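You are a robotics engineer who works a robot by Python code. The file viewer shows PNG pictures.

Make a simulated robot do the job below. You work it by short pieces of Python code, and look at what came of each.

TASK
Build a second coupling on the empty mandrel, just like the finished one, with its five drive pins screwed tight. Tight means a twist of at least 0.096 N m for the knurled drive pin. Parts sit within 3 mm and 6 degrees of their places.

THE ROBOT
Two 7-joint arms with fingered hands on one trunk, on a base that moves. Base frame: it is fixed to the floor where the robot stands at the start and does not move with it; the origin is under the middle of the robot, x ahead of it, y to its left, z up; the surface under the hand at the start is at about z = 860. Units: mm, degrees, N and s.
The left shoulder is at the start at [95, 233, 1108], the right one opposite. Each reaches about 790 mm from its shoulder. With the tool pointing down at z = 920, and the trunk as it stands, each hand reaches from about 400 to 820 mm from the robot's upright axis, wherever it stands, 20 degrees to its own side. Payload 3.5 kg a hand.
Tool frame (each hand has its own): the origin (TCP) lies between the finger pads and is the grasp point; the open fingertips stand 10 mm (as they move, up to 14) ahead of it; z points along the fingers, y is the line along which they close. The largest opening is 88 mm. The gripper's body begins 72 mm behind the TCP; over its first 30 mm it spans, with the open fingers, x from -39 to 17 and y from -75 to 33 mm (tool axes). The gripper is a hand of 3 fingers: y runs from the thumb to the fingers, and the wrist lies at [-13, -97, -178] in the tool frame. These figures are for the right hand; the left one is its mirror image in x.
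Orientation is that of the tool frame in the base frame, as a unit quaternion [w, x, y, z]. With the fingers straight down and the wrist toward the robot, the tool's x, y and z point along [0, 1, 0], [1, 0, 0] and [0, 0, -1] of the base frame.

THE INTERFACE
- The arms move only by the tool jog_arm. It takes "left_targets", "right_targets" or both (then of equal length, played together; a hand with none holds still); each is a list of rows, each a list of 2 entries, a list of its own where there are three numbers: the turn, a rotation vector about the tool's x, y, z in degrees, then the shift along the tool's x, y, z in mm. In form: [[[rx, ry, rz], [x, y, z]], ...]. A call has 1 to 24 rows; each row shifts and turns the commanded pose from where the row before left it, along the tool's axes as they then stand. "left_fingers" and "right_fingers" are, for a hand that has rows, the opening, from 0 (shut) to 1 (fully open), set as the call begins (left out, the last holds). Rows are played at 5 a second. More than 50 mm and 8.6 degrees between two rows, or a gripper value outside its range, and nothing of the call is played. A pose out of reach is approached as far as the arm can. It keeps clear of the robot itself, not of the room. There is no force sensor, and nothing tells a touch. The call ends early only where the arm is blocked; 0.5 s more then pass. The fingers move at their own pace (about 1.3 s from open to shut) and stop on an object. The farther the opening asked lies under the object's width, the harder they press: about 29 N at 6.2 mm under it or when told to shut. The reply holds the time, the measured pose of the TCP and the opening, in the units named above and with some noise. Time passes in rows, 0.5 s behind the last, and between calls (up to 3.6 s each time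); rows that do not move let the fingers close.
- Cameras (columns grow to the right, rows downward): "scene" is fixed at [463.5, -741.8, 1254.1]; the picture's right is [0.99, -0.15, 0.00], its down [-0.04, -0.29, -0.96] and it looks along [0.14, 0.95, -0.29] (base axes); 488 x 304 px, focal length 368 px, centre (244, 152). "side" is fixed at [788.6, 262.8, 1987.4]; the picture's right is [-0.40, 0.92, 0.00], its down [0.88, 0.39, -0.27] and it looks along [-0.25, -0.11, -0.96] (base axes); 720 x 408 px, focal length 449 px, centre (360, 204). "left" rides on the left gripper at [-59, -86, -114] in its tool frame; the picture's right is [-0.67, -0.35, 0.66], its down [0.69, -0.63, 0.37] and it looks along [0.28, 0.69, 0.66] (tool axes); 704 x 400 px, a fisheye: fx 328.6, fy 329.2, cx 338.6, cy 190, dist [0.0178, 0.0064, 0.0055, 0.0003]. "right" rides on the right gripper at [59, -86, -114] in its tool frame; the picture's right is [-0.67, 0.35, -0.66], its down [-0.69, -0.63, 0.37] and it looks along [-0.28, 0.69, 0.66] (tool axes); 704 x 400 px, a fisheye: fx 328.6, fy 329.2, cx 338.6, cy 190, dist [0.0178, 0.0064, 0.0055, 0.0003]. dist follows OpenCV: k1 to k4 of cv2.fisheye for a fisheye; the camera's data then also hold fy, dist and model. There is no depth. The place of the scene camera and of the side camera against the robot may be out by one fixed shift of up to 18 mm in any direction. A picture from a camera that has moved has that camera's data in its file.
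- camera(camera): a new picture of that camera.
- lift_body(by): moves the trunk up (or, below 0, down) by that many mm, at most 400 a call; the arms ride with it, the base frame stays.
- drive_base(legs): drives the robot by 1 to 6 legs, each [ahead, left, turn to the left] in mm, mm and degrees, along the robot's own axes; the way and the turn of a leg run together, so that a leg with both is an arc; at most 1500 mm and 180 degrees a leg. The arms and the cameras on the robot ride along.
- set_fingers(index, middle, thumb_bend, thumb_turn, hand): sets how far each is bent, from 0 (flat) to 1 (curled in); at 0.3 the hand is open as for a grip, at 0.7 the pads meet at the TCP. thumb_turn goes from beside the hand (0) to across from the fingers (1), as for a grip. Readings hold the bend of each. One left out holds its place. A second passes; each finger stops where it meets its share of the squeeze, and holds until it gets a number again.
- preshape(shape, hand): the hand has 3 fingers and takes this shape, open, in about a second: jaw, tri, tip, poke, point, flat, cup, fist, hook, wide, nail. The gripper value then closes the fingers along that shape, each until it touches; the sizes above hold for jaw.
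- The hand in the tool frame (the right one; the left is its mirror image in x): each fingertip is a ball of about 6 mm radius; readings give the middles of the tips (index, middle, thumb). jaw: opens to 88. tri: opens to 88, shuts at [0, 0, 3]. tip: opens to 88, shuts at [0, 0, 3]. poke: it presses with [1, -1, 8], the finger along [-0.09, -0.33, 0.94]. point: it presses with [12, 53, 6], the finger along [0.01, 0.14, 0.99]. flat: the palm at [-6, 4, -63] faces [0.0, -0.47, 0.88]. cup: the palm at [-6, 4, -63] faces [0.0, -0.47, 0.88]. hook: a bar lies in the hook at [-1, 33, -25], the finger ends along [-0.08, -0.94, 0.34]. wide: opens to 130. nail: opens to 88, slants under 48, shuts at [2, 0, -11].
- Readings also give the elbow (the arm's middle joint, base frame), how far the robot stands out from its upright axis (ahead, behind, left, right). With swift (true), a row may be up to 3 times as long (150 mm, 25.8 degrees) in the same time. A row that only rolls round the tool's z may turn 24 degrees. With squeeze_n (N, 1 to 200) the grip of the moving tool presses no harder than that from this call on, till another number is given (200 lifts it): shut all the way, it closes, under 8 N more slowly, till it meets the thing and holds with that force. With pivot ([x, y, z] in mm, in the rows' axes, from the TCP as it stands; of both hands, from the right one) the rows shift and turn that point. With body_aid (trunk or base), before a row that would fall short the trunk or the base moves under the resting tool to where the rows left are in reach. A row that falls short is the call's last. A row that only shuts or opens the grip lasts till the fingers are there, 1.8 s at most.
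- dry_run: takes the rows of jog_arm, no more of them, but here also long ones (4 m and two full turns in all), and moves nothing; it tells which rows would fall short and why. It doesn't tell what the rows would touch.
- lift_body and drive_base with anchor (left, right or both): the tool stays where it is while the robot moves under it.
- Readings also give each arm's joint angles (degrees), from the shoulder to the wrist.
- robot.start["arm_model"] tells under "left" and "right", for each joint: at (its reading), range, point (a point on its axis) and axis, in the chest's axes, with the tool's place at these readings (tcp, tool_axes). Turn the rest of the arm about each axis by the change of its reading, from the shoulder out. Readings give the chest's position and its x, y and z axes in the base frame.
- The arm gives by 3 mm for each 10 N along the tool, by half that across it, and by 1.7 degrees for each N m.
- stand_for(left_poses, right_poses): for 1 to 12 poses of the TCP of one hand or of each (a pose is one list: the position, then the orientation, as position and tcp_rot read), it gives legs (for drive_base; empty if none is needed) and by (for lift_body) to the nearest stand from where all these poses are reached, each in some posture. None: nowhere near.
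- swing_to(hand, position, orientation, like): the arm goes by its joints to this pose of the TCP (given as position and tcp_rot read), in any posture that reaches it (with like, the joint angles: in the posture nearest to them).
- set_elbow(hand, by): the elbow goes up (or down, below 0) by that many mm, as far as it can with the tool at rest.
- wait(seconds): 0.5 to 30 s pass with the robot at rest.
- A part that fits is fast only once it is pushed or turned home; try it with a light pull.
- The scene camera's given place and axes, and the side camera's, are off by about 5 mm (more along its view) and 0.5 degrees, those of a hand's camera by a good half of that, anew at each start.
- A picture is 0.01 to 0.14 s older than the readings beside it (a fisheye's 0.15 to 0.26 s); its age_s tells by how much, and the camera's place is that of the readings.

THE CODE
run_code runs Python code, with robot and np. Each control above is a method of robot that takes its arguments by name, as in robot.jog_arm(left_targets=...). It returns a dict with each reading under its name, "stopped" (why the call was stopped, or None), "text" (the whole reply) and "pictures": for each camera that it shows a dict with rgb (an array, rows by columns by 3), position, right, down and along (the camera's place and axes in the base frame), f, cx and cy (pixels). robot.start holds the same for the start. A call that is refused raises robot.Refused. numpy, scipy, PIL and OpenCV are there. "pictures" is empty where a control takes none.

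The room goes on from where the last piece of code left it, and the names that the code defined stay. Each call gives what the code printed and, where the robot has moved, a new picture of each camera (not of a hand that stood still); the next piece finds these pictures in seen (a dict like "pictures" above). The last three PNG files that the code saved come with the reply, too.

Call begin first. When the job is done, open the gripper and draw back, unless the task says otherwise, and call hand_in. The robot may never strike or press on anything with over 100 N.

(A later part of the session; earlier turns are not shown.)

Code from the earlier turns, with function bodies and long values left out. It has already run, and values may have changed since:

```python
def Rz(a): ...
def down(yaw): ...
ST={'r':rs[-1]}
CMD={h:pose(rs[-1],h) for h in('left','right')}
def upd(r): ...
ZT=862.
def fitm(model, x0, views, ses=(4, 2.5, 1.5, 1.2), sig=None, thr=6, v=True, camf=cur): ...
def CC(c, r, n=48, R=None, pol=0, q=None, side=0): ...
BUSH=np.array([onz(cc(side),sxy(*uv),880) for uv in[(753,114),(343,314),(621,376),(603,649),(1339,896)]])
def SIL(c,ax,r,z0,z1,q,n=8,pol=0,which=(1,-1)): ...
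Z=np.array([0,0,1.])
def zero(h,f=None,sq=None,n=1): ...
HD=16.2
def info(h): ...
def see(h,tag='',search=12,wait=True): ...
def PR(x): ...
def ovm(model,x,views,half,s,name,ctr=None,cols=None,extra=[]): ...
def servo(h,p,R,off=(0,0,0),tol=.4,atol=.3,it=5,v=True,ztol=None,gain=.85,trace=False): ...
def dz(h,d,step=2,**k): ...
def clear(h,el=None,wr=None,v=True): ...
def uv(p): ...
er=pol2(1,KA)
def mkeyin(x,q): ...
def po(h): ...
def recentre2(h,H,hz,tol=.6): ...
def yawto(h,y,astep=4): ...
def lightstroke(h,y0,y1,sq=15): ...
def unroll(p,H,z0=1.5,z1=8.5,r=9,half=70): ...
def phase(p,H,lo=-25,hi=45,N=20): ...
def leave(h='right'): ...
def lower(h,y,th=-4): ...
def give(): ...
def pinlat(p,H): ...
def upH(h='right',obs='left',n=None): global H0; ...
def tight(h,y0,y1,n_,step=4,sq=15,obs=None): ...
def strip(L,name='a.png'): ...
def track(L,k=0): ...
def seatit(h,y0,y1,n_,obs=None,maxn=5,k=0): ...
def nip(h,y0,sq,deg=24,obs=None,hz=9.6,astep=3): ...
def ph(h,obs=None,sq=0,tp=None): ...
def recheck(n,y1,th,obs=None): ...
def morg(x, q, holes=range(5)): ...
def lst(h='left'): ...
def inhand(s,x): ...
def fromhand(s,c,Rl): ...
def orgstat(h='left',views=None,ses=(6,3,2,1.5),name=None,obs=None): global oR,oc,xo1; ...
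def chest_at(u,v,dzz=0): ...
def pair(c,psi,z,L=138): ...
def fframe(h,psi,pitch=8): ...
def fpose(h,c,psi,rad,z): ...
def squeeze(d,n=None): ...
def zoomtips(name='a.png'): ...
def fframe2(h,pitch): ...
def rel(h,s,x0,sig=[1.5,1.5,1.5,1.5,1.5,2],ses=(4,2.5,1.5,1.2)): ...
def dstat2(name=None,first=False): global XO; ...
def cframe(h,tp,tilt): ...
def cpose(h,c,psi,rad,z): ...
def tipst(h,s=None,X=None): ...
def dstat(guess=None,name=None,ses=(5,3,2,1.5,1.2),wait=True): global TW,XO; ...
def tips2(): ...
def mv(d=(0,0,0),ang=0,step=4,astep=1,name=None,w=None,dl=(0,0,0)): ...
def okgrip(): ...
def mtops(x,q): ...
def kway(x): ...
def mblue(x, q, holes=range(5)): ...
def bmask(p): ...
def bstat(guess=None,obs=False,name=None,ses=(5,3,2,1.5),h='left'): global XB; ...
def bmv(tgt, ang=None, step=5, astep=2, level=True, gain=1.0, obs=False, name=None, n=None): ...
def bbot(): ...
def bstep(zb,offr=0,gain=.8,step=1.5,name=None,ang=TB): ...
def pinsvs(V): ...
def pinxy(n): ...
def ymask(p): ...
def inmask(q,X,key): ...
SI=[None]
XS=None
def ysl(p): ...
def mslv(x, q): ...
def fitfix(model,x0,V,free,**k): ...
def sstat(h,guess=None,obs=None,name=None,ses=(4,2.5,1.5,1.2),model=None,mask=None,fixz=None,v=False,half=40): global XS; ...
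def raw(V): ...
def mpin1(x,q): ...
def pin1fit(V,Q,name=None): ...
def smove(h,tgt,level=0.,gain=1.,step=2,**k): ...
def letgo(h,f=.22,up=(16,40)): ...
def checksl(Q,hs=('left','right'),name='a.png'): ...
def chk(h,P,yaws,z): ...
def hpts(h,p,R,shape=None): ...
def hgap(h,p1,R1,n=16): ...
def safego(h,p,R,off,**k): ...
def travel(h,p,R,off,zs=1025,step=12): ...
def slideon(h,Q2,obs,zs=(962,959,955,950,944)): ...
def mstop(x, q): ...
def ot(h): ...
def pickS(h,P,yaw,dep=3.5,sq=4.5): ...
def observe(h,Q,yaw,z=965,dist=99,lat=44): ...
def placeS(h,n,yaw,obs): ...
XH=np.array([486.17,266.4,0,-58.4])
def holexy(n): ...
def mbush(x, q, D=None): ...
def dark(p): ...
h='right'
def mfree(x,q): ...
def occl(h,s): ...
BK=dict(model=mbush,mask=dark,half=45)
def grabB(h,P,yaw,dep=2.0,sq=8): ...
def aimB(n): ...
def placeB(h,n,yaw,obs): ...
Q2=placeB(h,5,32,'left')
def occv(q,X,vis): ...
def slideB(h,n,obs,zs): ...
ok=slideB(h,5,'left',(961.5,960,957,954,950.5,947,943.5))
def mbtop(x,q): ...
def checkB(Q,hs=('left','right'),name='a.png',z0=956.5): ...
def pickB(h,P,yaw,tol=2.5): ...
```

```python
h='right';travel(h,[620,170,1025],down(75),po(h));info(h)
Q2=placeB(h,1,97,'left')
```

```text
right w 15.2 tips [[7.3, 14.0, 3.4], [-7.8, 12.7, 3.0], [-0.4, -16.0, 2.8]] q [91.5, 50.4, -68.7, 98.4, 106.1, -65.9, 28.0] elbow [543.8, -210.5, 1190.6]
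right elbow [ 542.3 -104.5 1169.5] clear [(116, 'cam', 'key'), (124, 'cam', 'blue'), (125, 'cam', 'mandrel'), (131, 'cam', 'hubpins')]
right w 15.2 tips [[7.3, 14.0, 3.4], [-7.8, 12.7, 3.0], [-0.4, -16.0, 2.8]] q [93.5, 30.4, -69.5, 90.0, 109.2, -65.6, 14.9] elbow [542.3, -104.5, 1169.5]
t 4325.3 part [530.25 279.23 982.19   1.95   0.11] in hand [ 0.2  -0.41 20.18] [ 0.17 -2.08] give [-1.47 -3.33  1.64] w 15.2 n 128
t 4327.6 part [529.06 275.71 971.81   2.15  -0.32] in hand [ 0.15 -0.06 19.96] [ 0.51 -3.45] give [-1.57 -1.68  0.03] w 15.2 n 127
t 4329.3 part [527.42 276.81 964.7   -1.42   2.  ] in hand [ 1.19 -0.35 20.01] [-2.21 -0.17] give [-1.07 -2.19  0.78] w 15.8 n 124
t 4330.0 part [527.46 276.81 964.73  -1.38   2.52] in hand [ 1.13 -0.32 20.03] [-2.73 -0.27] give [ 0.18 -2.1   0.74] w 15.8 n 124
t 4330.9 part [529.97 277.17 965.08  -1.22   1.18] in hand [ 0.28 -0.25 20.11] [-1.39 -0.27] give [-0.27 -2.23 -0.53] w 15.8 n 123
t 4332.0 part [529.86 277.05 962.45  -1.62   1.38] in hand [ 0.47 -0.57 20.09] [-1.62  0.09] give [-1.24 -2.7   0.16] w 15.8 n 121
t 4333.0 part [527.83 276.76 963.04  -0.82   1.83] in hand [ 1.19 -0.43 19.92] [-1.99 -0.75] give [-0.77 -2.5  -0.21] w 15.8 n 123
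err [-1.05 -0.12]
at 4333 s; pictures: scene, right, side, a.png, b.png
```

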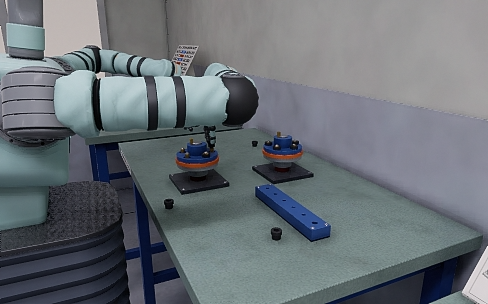

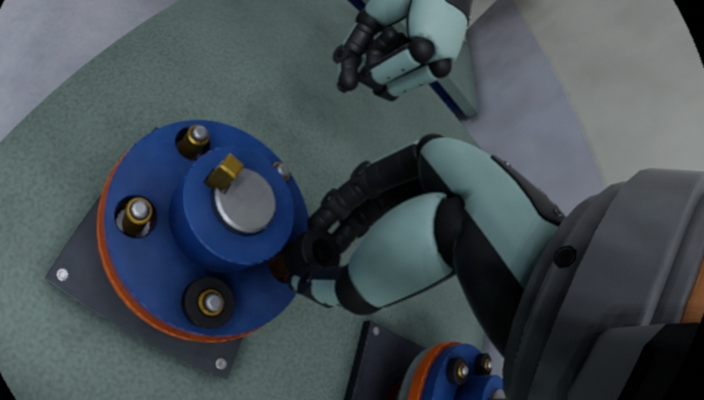

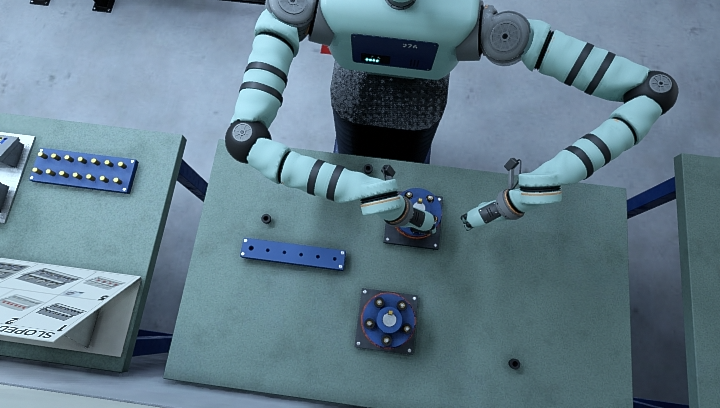

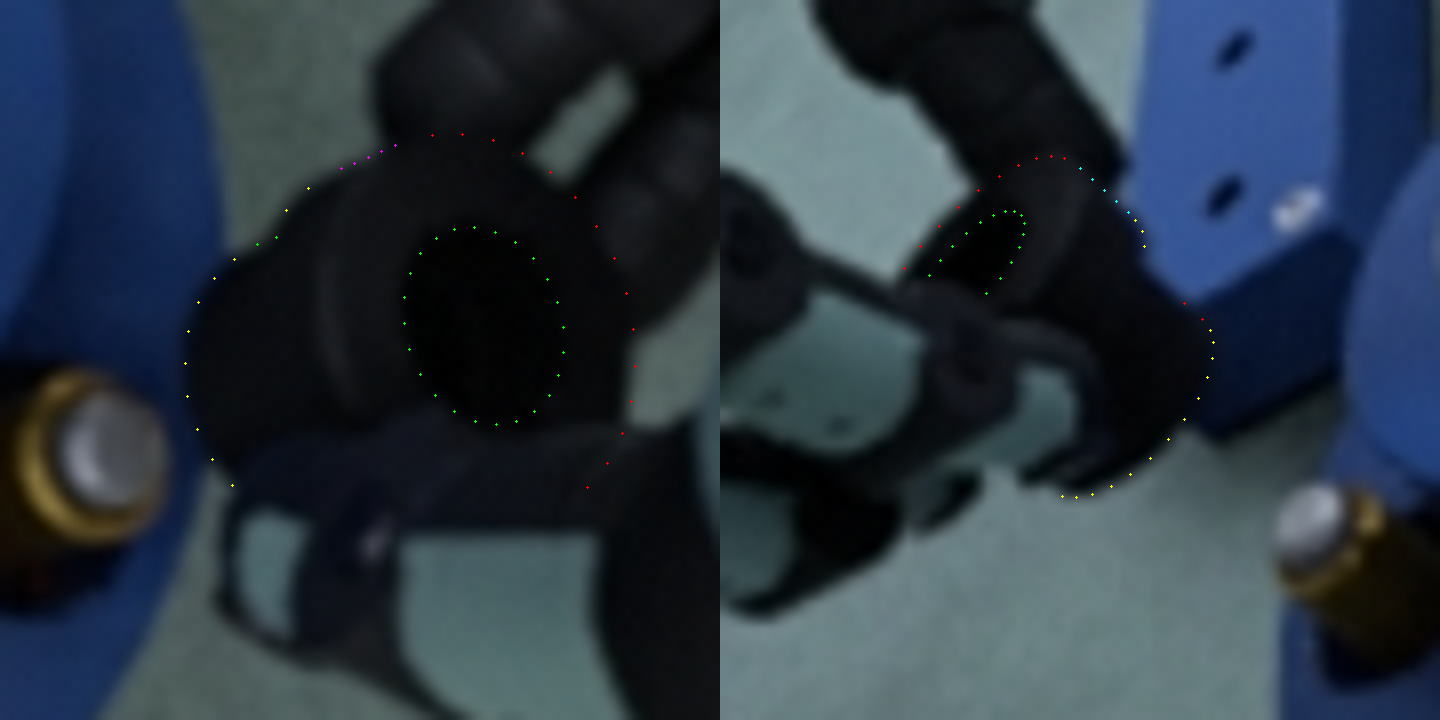

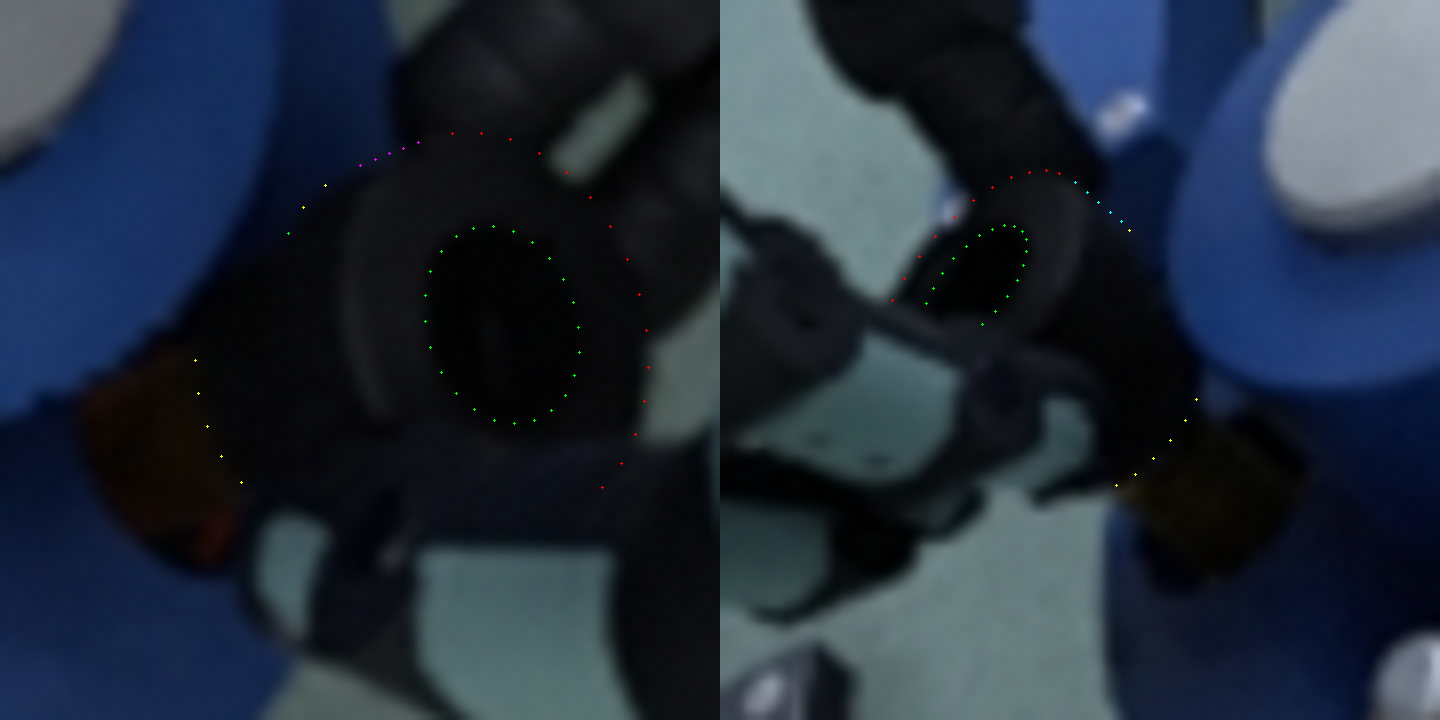

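```python
def finishB(h,n,obs):
    Q=pinxy(n)*.75+holexy(n)*.25
    for i in range(4):
        e=(Q-XS[:3])[:2]
        if i and np.linalg.norm(e)<.6:break
        smove(h,np.r_[XS[:2]+e*.6,961.3-.3*i],step=1.2,obs=obs,**BK);print('      off',XS[:2]-Q[:2])
    ok=slideB(h,n,obs,(957,954,950.5,947,943.5));print(ok)
    if ok:
        dz(h,-(XS[2]-941.8),.8);zero(h,.36,5,n=4);dz(h,18,2.5);dz(h,40,7);return checkB(aimB(n))
finishB(h,1,'left')
```

```text
t 4334.0 part [528.43 276.24 961.38  -1.06   1.78] in hand [ 1.07 -0.37 19.97] [-1.96 -0.52] give [-0.65 -1.79 -0.34] w 15.8 n 122
      off [-0.42 -0.72]
t 4335.0 part [528.39 276.58 960.63  -1.73   1.65] in hand [ 0.88 -0.54 20.13] [-1.9   0.17] give [-0.14 -1.84 -0.13] w 15.8 n 120
      off [-0.47 -0.38]
t 4335.8 part [528.47 276.7  960.72  -1.26   1.24] in hand [ 0.8  -0.43 20.07] [-1.44 -0.24] give [ 0.11 -1.62 -0.09] w 15.8 n 120
      off [-0.38 -0.26]
t 4337.3 part [528.7  276.97 957.97  -0.7    2.46] in hand [ 1.27 -0.29 19.7 ] [-2.58 -0.91] give [-0.34 -1.61 -0.69] w 15.8 n 117
      off [-0.15  0.01]
t 4338.6 part [528.94 276.78 953.    -2.31   3.48] in hand [ 1.73 -0.59 19.93] [-3.78  0.55] give [-0.91 -1.79  0.08] w 15.6 n 113
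      off [ 0.08 -0.18]
t 4340.0 part [528.65 276.73 950.84  -1.58   3.77] in hand [ 1.69 -0.44 19.85] [-4.   -0.19] give [-1.11 -1.82 -0.19] w 15.7 n 112
      off [-0.24 -0.15]
t 4341.5 part [528.47 276.08 947.47  -2.93   0.92] in hand [ 1.11 -0.89 20.07] [-1.32  1.49] give [-0.65 -1.67 -0.87] w 16.0 n 109
      off [-0.42 -0.8 ]
t 4343.4 part [528.49 276.27 944.43  -3.63   0.19] in hand [ 0.94 -0.62 19.19] [-0.68  2.23] give [-0.39 -1.45 -0.92] w 14.5 n 107
      off [-0.4  -0.61]
True
fit [528.18 277.32 956.87] n 53 med 0.2 sd [0.11 0.08 0.12]
at 4351 s; pictures: scene, right, side, b.png, a.png
```

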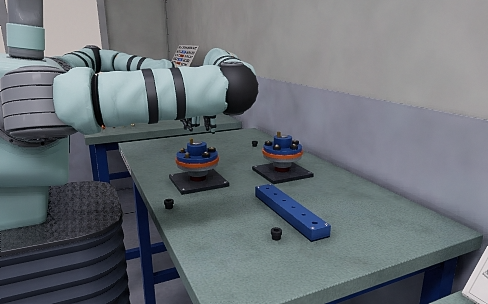

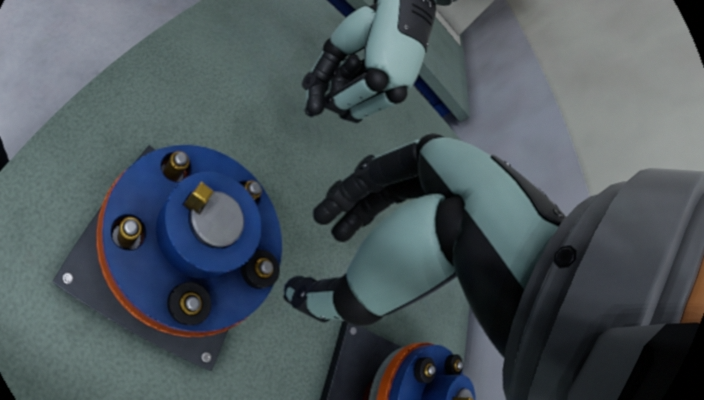

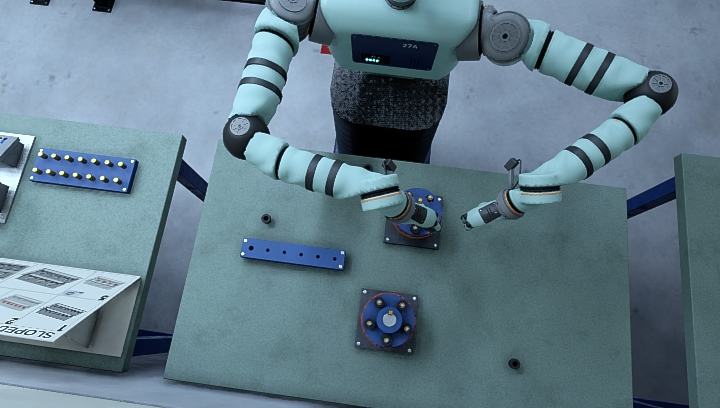

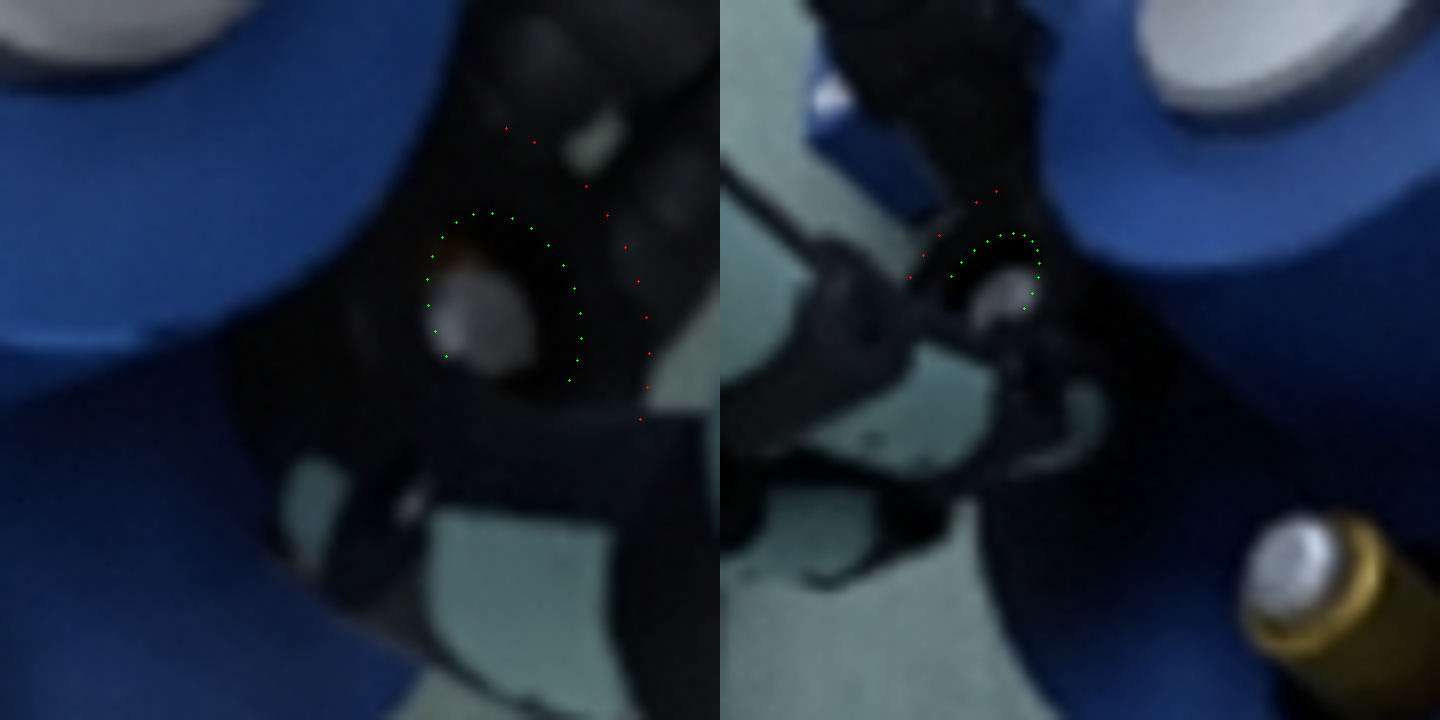

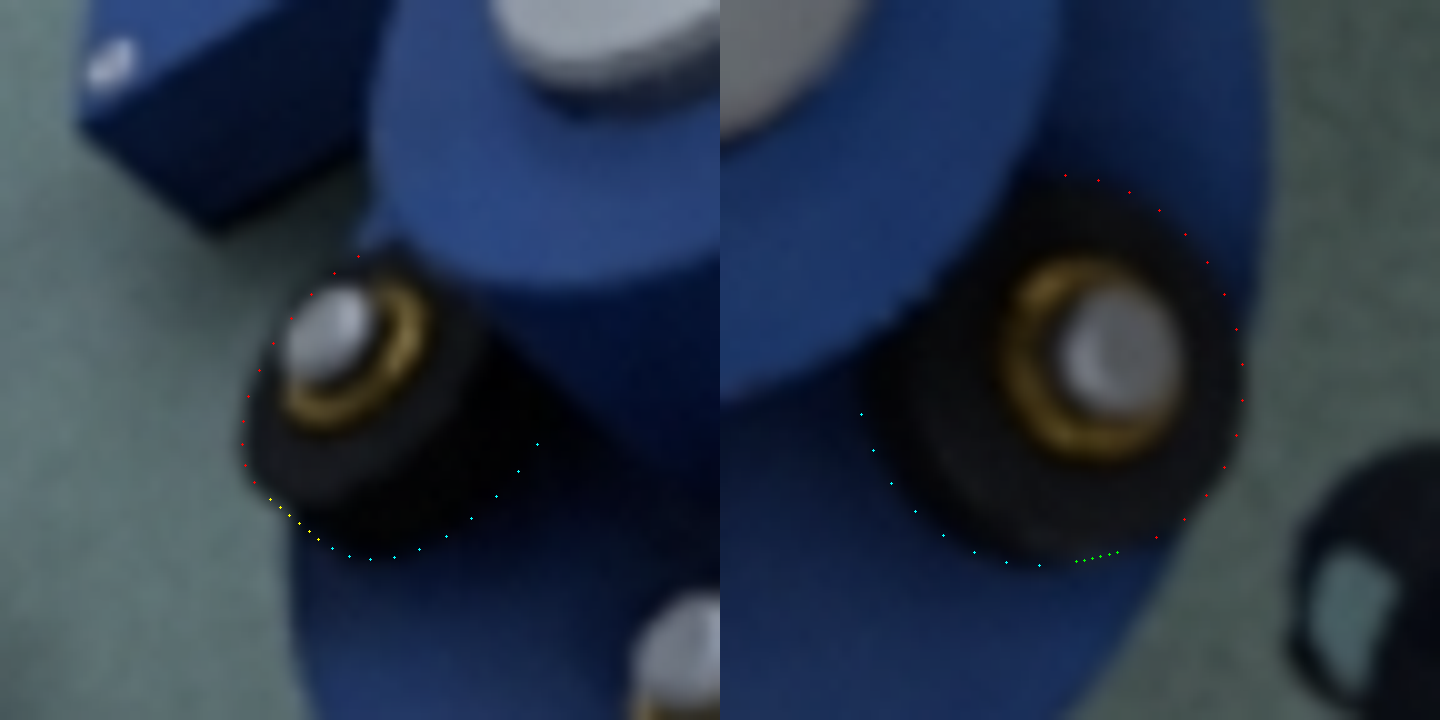

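```python
travel('right',[600,120,1025],down(70),po('right'))
observe('left',pinxy(3),-62,z=965,dist=112)
pickB('right',BUSH[1],65)
h='right';Q2=placeB(h,3,68,'left')
```

```text
left elbow [ 132.5  592.5 1197.7] clear [(166, 'cam', 'table'), (189, 'cam', 'hubpins'), (205, 'cam', 'blue'), (207, 'fore', 'table')]
right elbow [ 434.9 -393.  1178.8] clear [(133, 'cam', 'table'), (174, 'fore', 'table'), (238, 'upper', 'table'), (334, 'cam', 'hubpins')]
servo right 1 e [-0.09 -0.45 -0.21] w [ 0.17  0.18 -0.14] n 188
fit [637.03 -79.49] n 68 med 0.27 sd [0.09 0.06]
servo right 2 e [ 0.1   0.11 -0.62] w [0.21 0.02 0.36] n 155
servo right 4 e [-0.68  0.21  0.06] w [ 0.17 -0.23  0.22] n 127
right elbow [ 442.1 -389.5 1157.6] clear [(87, 'cam', 'table'), (127, 'fore', 'table'), (217, 'upper', 'table'), (327, 'cam', 'hubpins')]
t 4388.2 part [637.01 -80.84 858.94   1.52  -1.13] in hand [ 0.12 -0.79 20.24] [ 0.5 -2.1] give [-1.39 -0.84 -0.4 ] w 17.2 n 132
t 4389.8 part [636.76 -81.23 867.13   1.54  -1.28] in hand [ 0.11 -0.83 20.24] [ 0.63 -2.19] give [-1.15 -0.49 -0.6 ] w 17.2 n 146
t 4393.3 part [636.5  -81.18 867.09   1.26  -1.12] in hand [ 0.31 -0.83 20.24] [ 0.61 -1.86] give [-1.07 -0.46 -0.55] w 17.2 n 147
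right w 17.2 tips [[6.9, 12.5, 3.3], [-6.3, 12.6, 2.4], [1.7, -17.0, 1.1]] q [57.1, 83.6, -66.3, 111.7, 100.7, -40.6, 0.1] elbow [438.5, -388.1, 1161.5]
right elbow [ 533.   -75.3 1200.6] clear [(141, 'cam', 'key'), (149, 'cam', 'hubpins'), (151, 'cam', 'blue'), (156, 'cam', 'mandrel')]
right w 16.6 tips [[6.6, 13.3, 3.5], [-8.1, 12.5, 2.5], [1.2, -16.5, 2.7]] q [97.6, 25.7, -75.4, 109.7, 82.4, -77.3, 81.2] elbow [533.0, -75.3, 1200.6]
t 4406.9 part [444.26 282.66 983.53   0.95  -0.21] in hand [ 0.43 -1.12 20.31] [-0.28 -0.95] give [ 0.23 -1.05  0.17] w 16.6 n 115
t 4409.3 part [446.29 283.45 970.61  -1.67   1.21] in hand [ 0.33 -1.6  19.98] [-0.7   1.41] give [-0.67 -1.95 -0.12] w 17.2 n 117
t 4410.6 part [445.38 282.94 965.26   0.16  -0.19] in hand [ 0.07 -0.98 20.26] [-0.08 -0.83] give [ 0.   -1.38 -0.17] w 16.8 n 119
err [-0.08 -0.03]
at 4411 s; pictures: scene, right, left, side, c.png, a.png, b.png
```

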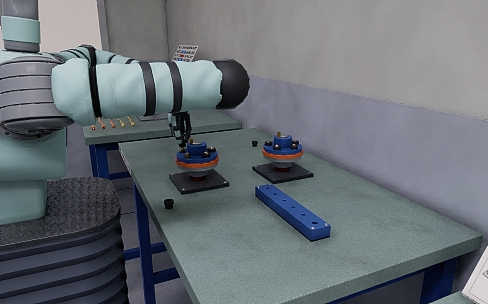

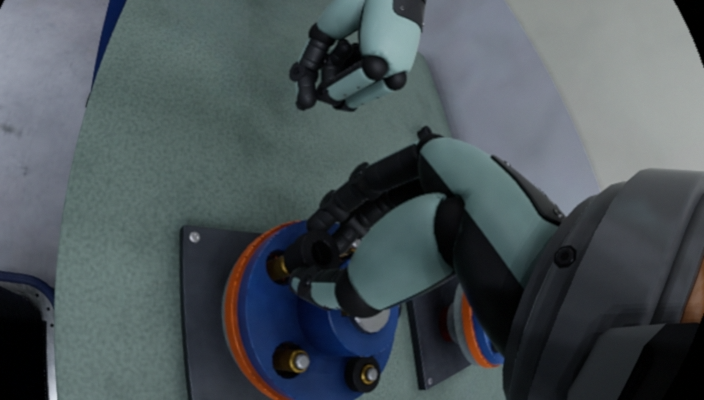

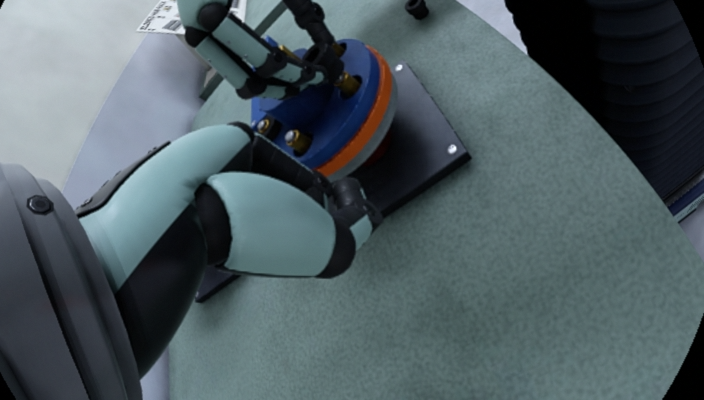

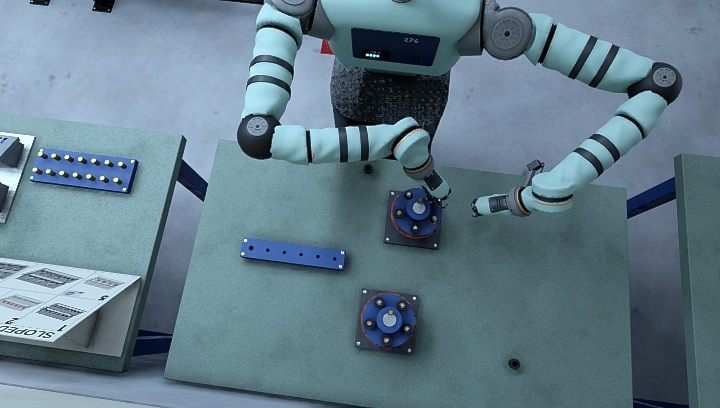

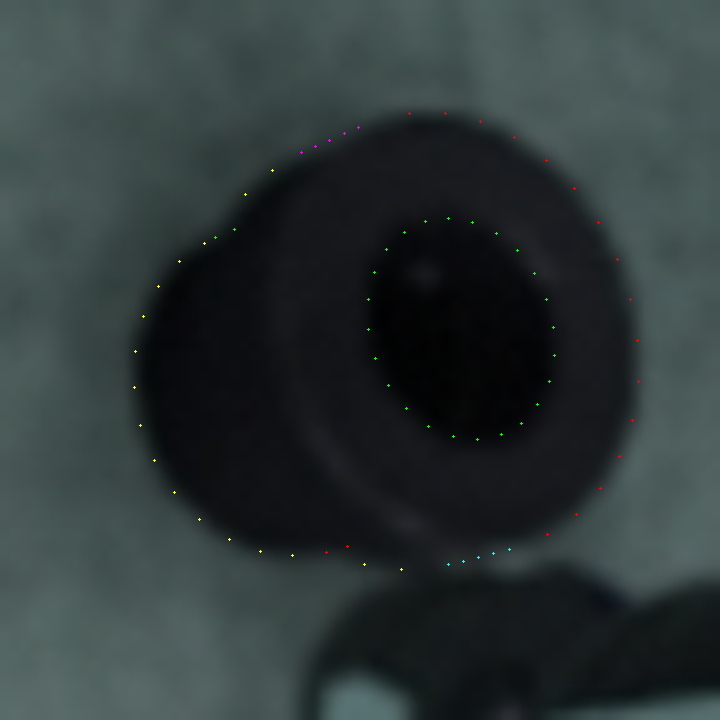

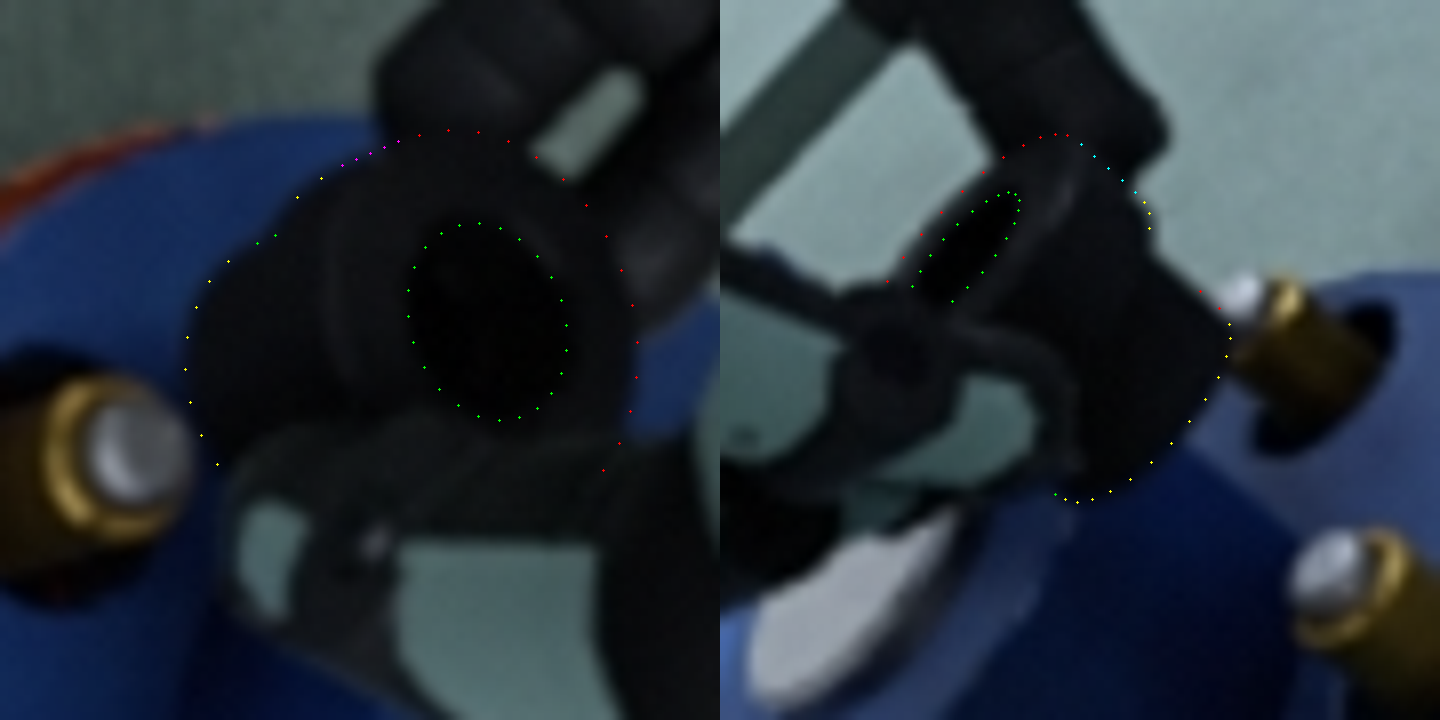

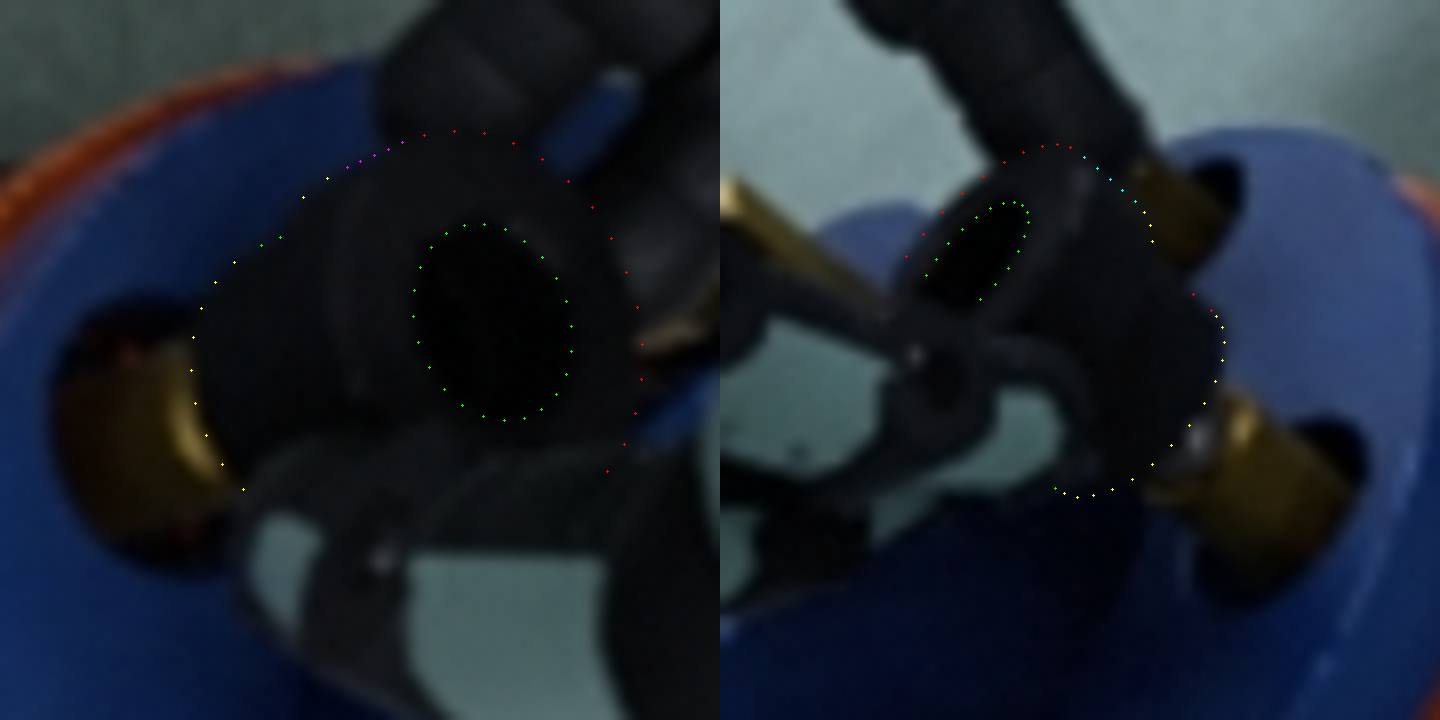

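```python
import inspect
print(po('right'),po('left'))
```

```text
[0.  0.5 3. ] [-0.   0.5  3. ]
at 4411 s; pictures: none, as the robot has not moved
```

```python
r=finishB('right',3,'left');print(r)
```

```text
t 4412.2 part [445.94 282.76 960.46  -0.68   0.15] in hand [ 0.06 -1.14 20.32] [-0.1   0.07] give [-0.57 -1.42  0.62] w 16.8 n 117
      off [ 0.5  -0.07]
t 4413.6 part [445.04 282.58 957.66  -1.26   0.27] in hand [ 0.12 -1.21 20.4 ] [-0.    0.66] give [-0.06 -1.24 -0.12] w 16.8 n 116
      off [-0.4  -0.25]
t 4415.2 part [445.52 282.98 953.71   0.36   1.61] in hand [ 0.59 -0.99 20.21] [-1.85 -0.36] give [-0.65 -1.09  0.35] w 16.6 n 117
      off [0.08 0.15]
t 4416.9 part [444.34 283.24 951.09  -0.58   1.31] in hand [ 0.49 -1.22 20.25] [-1.28  0.38] give [ 0.3  -1.58 -0.28] w 16.6 n 115
      off [-1.12  0.27]
t 4418.4 part [444.99 281.91 947.72  -0.38   1.39] in hand [ 0.39 -1.49 20.16] [-1.39  0.23] give [ 0.18 -0.78 -0.91] w 16.6 n 115
      off [-0.47 -1.06]
t 4420.4 part [446.78 282.34 943.89  -3.    -6.06] in hand [-0.3  -1.7  19.55] [ 6.47 -0.04] give [-0.91 -1.01 -0.67] w 10.9 n 118
      off [ 1.32 -0.63]
HELD UP
False
None
at 4420 s; pictures: scene, right, side, b.png
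```

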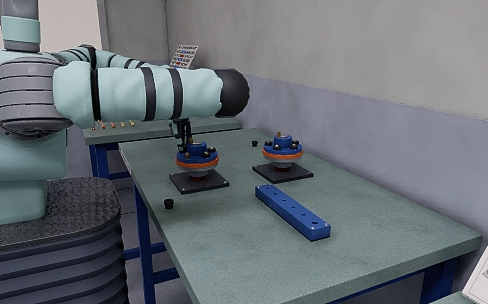

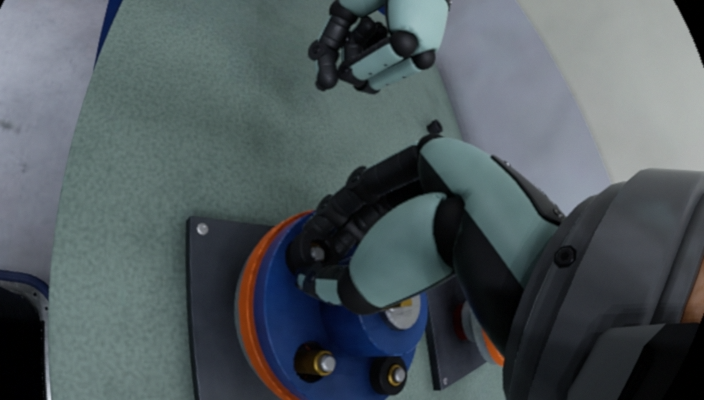

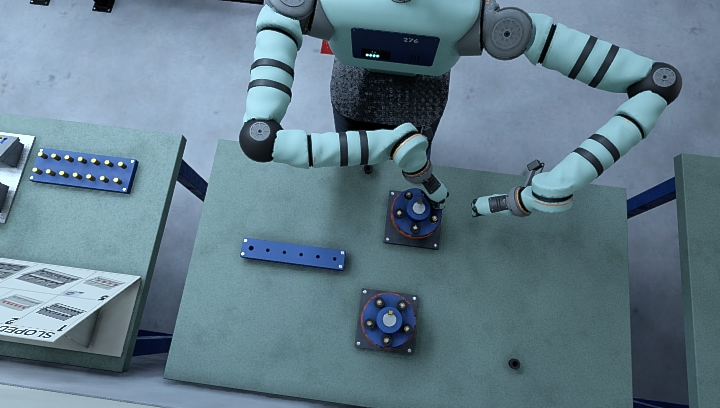

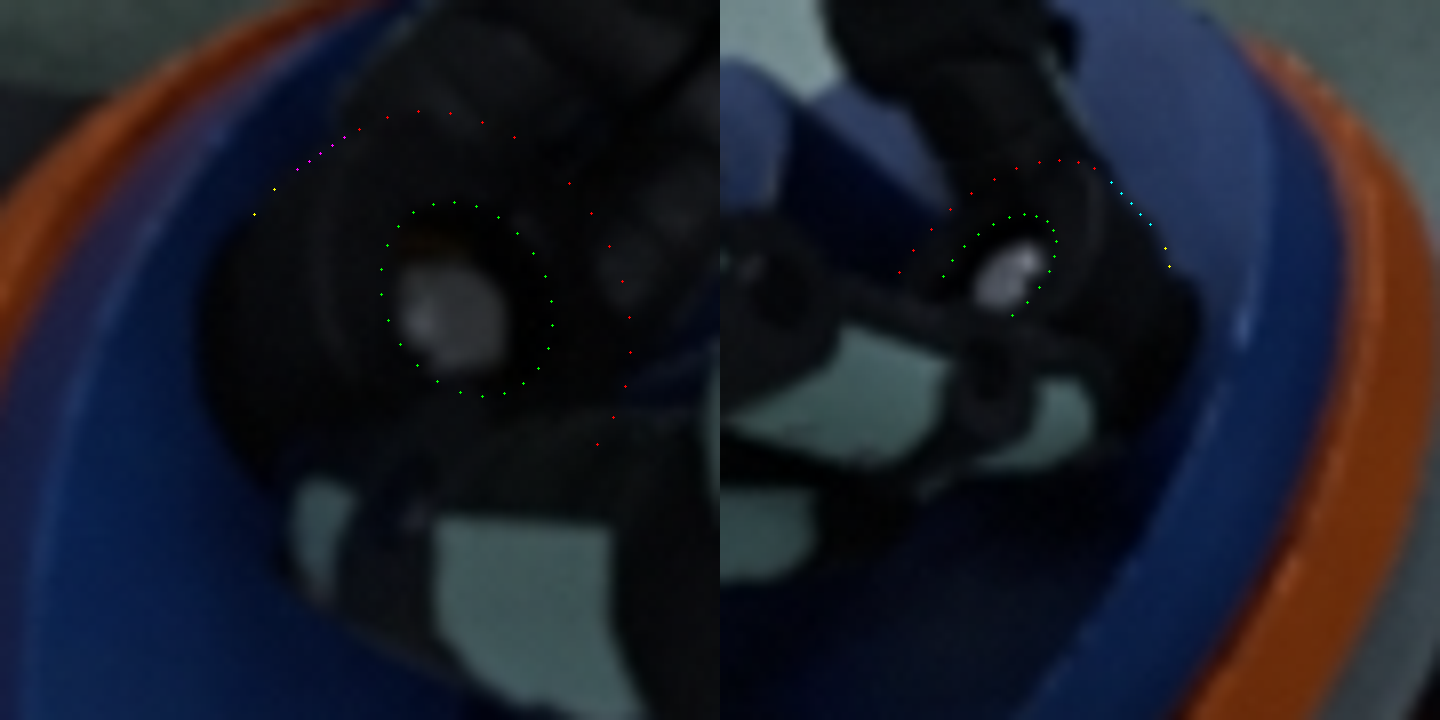

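```python
r=ST['r']
for k in r:
    if k.startswith('right') : print(k,r[k])
V=sstat('right',obs='left',name='a.png',**BK)
```

```text
right_position [446.2, 282.8, 963.3]
right_tcp_rot [0.0, 0.186, 0.982, -0.005]
right_gripper_width 10.9
right_shape tri
right_bend [0.66, 0.68, 0.63, 1.0]
right_fingertips [[6.8, 9.8, 3.3], [-8.5, 9.0, 2.7], [-2.0, -14.0, 1.7]]
right_joint angles [93.1, 23.9, -78.2, 108.2, 76.6, -75.2, 80.0]
right_elbow [531.8, -75.6, 1168.6]
t 4421.0 part [446.17 282.16 943.31  -3.78  -4.38] in hand [ 0.03 -2.23 20.16] [5.19 1.28] give [-0.81 -1.22 -0.7 ] w 9.9 n 119
at 4421 s; pictures: scene, side, a.png
```

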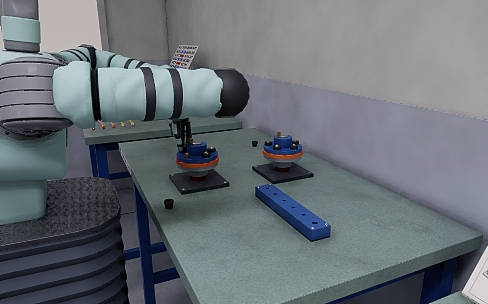

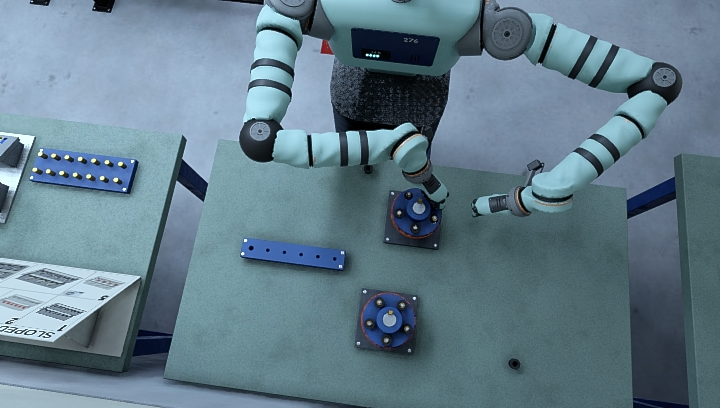

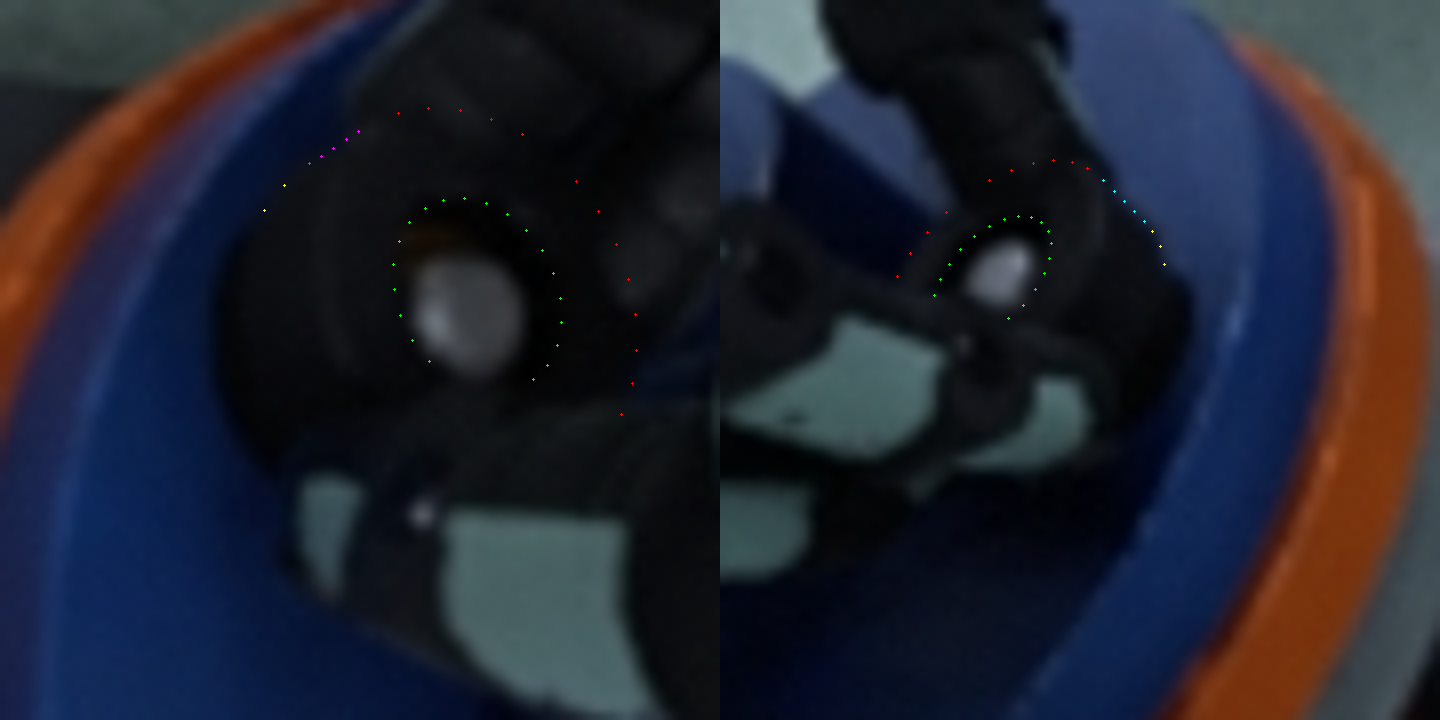

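```python
h='right'
zero(h,.36,5,n=4);dz(h,18,2.5);dz(h,40,7);print(checkB(aimB(3)))
```

```text
fit [445.39 282.53 956.62] n 73 med 0.16 sd [0.06 0.06 0.08]
[445.39 282.53 956.62]
at 4427 s; pictures: scene, right, side, a.png
```

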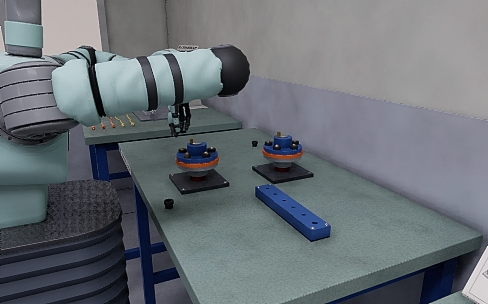

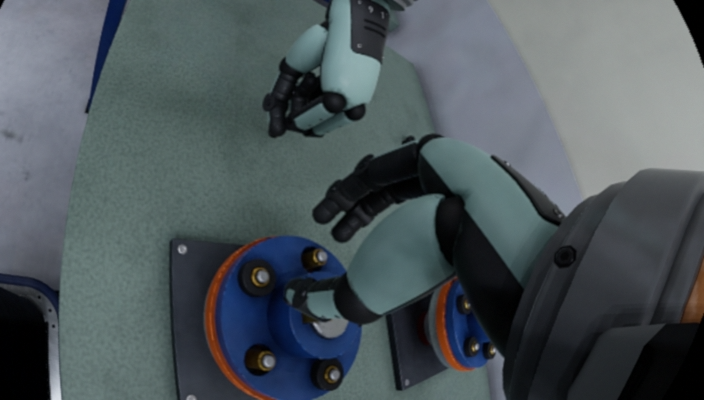

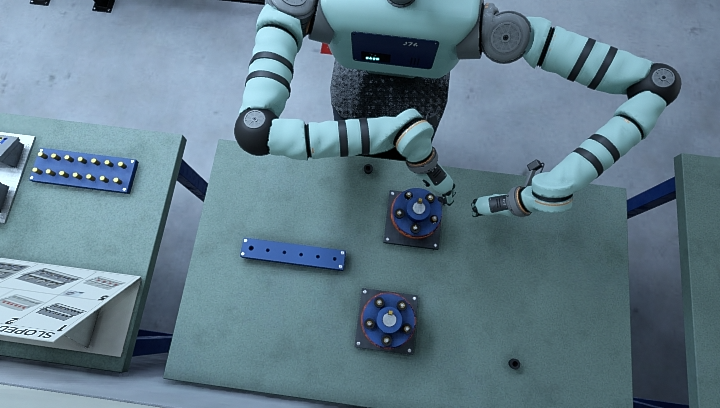

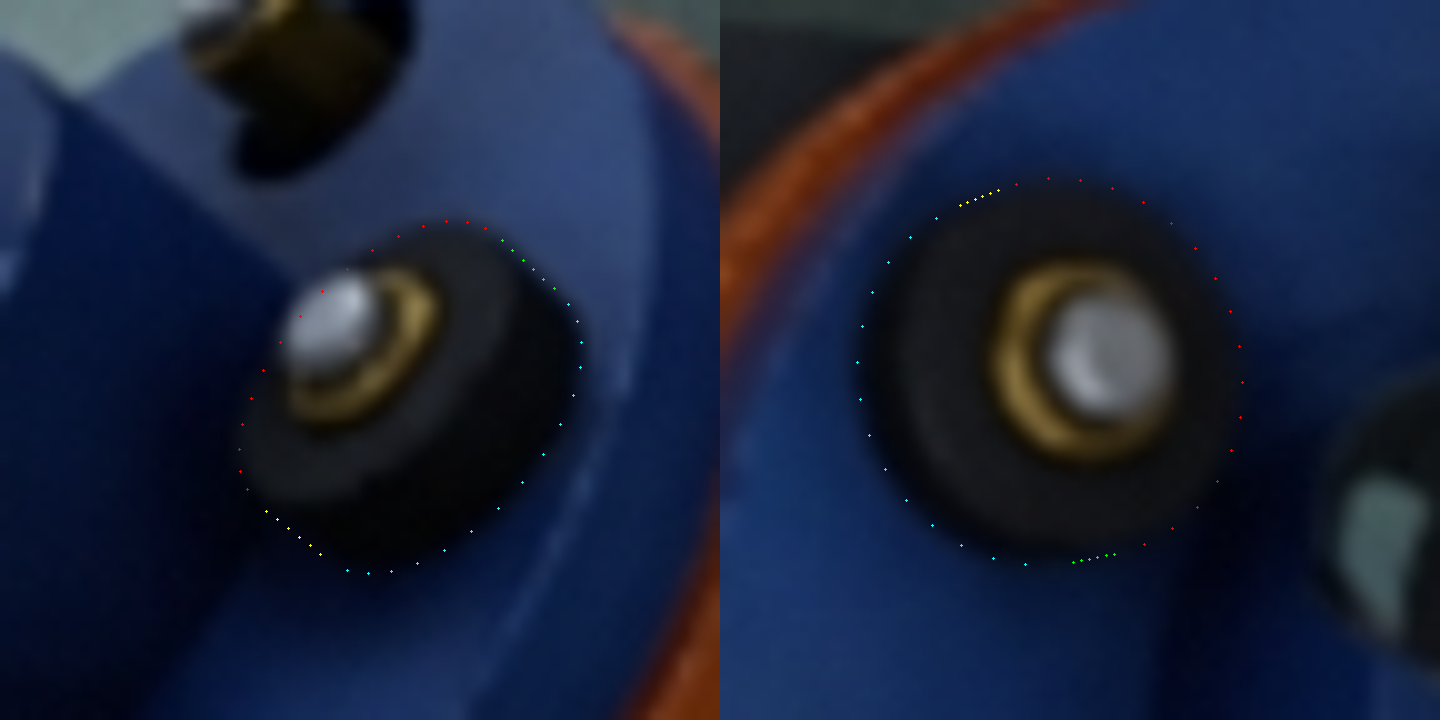

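```python
def T(u,v,z):return np.r_[(Rz(HD)@np.array([u,v,0]))[:2],z]
print(uv(pinxy(4)),uv(pinxy(2)),uv(BUSH[0]),uv(BUSH[4]))
travel('left',[431.5,403.6,1030],CMD['left'][1],np.zeros(3),zs=1030)
travel('right',T(520,-130,1035),down(55),np.zeros(3),zs=1035)
info('left');info('right');clear('left');clear('right')
```

```text
[504.72  95.6 ] [556.3  161.38] [421.5  -12.48] [859.6  387.63]
left w 80.7 tips [[-5.6, -3.6, -48.8], [8.4, -6.0, -48.4], [-16.2, 14.7, -15.3]] q [67.9, 95.5, -56.0, 119.2, 143.9, -67.1, -26.3] elbow [123.7, 592.0, 1221.5]
right w 31.3 tips [[7.6, 21.7, 2.2], [-6.8, 21.5, 3.4], [-1.5, -22.7, 2.7]] q [85.5, 82.1, -65.9, 138.0, 94.9, -67.1, 62.2] elbow [469.8, -353.0, 1227.2]
left elbow [ 123.7  592.  1221.5] clear [(232, 'cam', 'hubpins'), (235, 'cam', 'table'), (235, 'upper', 'table'), (242, 'cam', 'blue')]
right elbow [ 469.8 -353.  1227.2] clear [(235, 'upper', 'table'), (241, 'cam', 'table'), (274, 'cam', 'hubpins'), (282, 'fore', 'table')]
at 4435 s; pictures: scene, right, left, side
```

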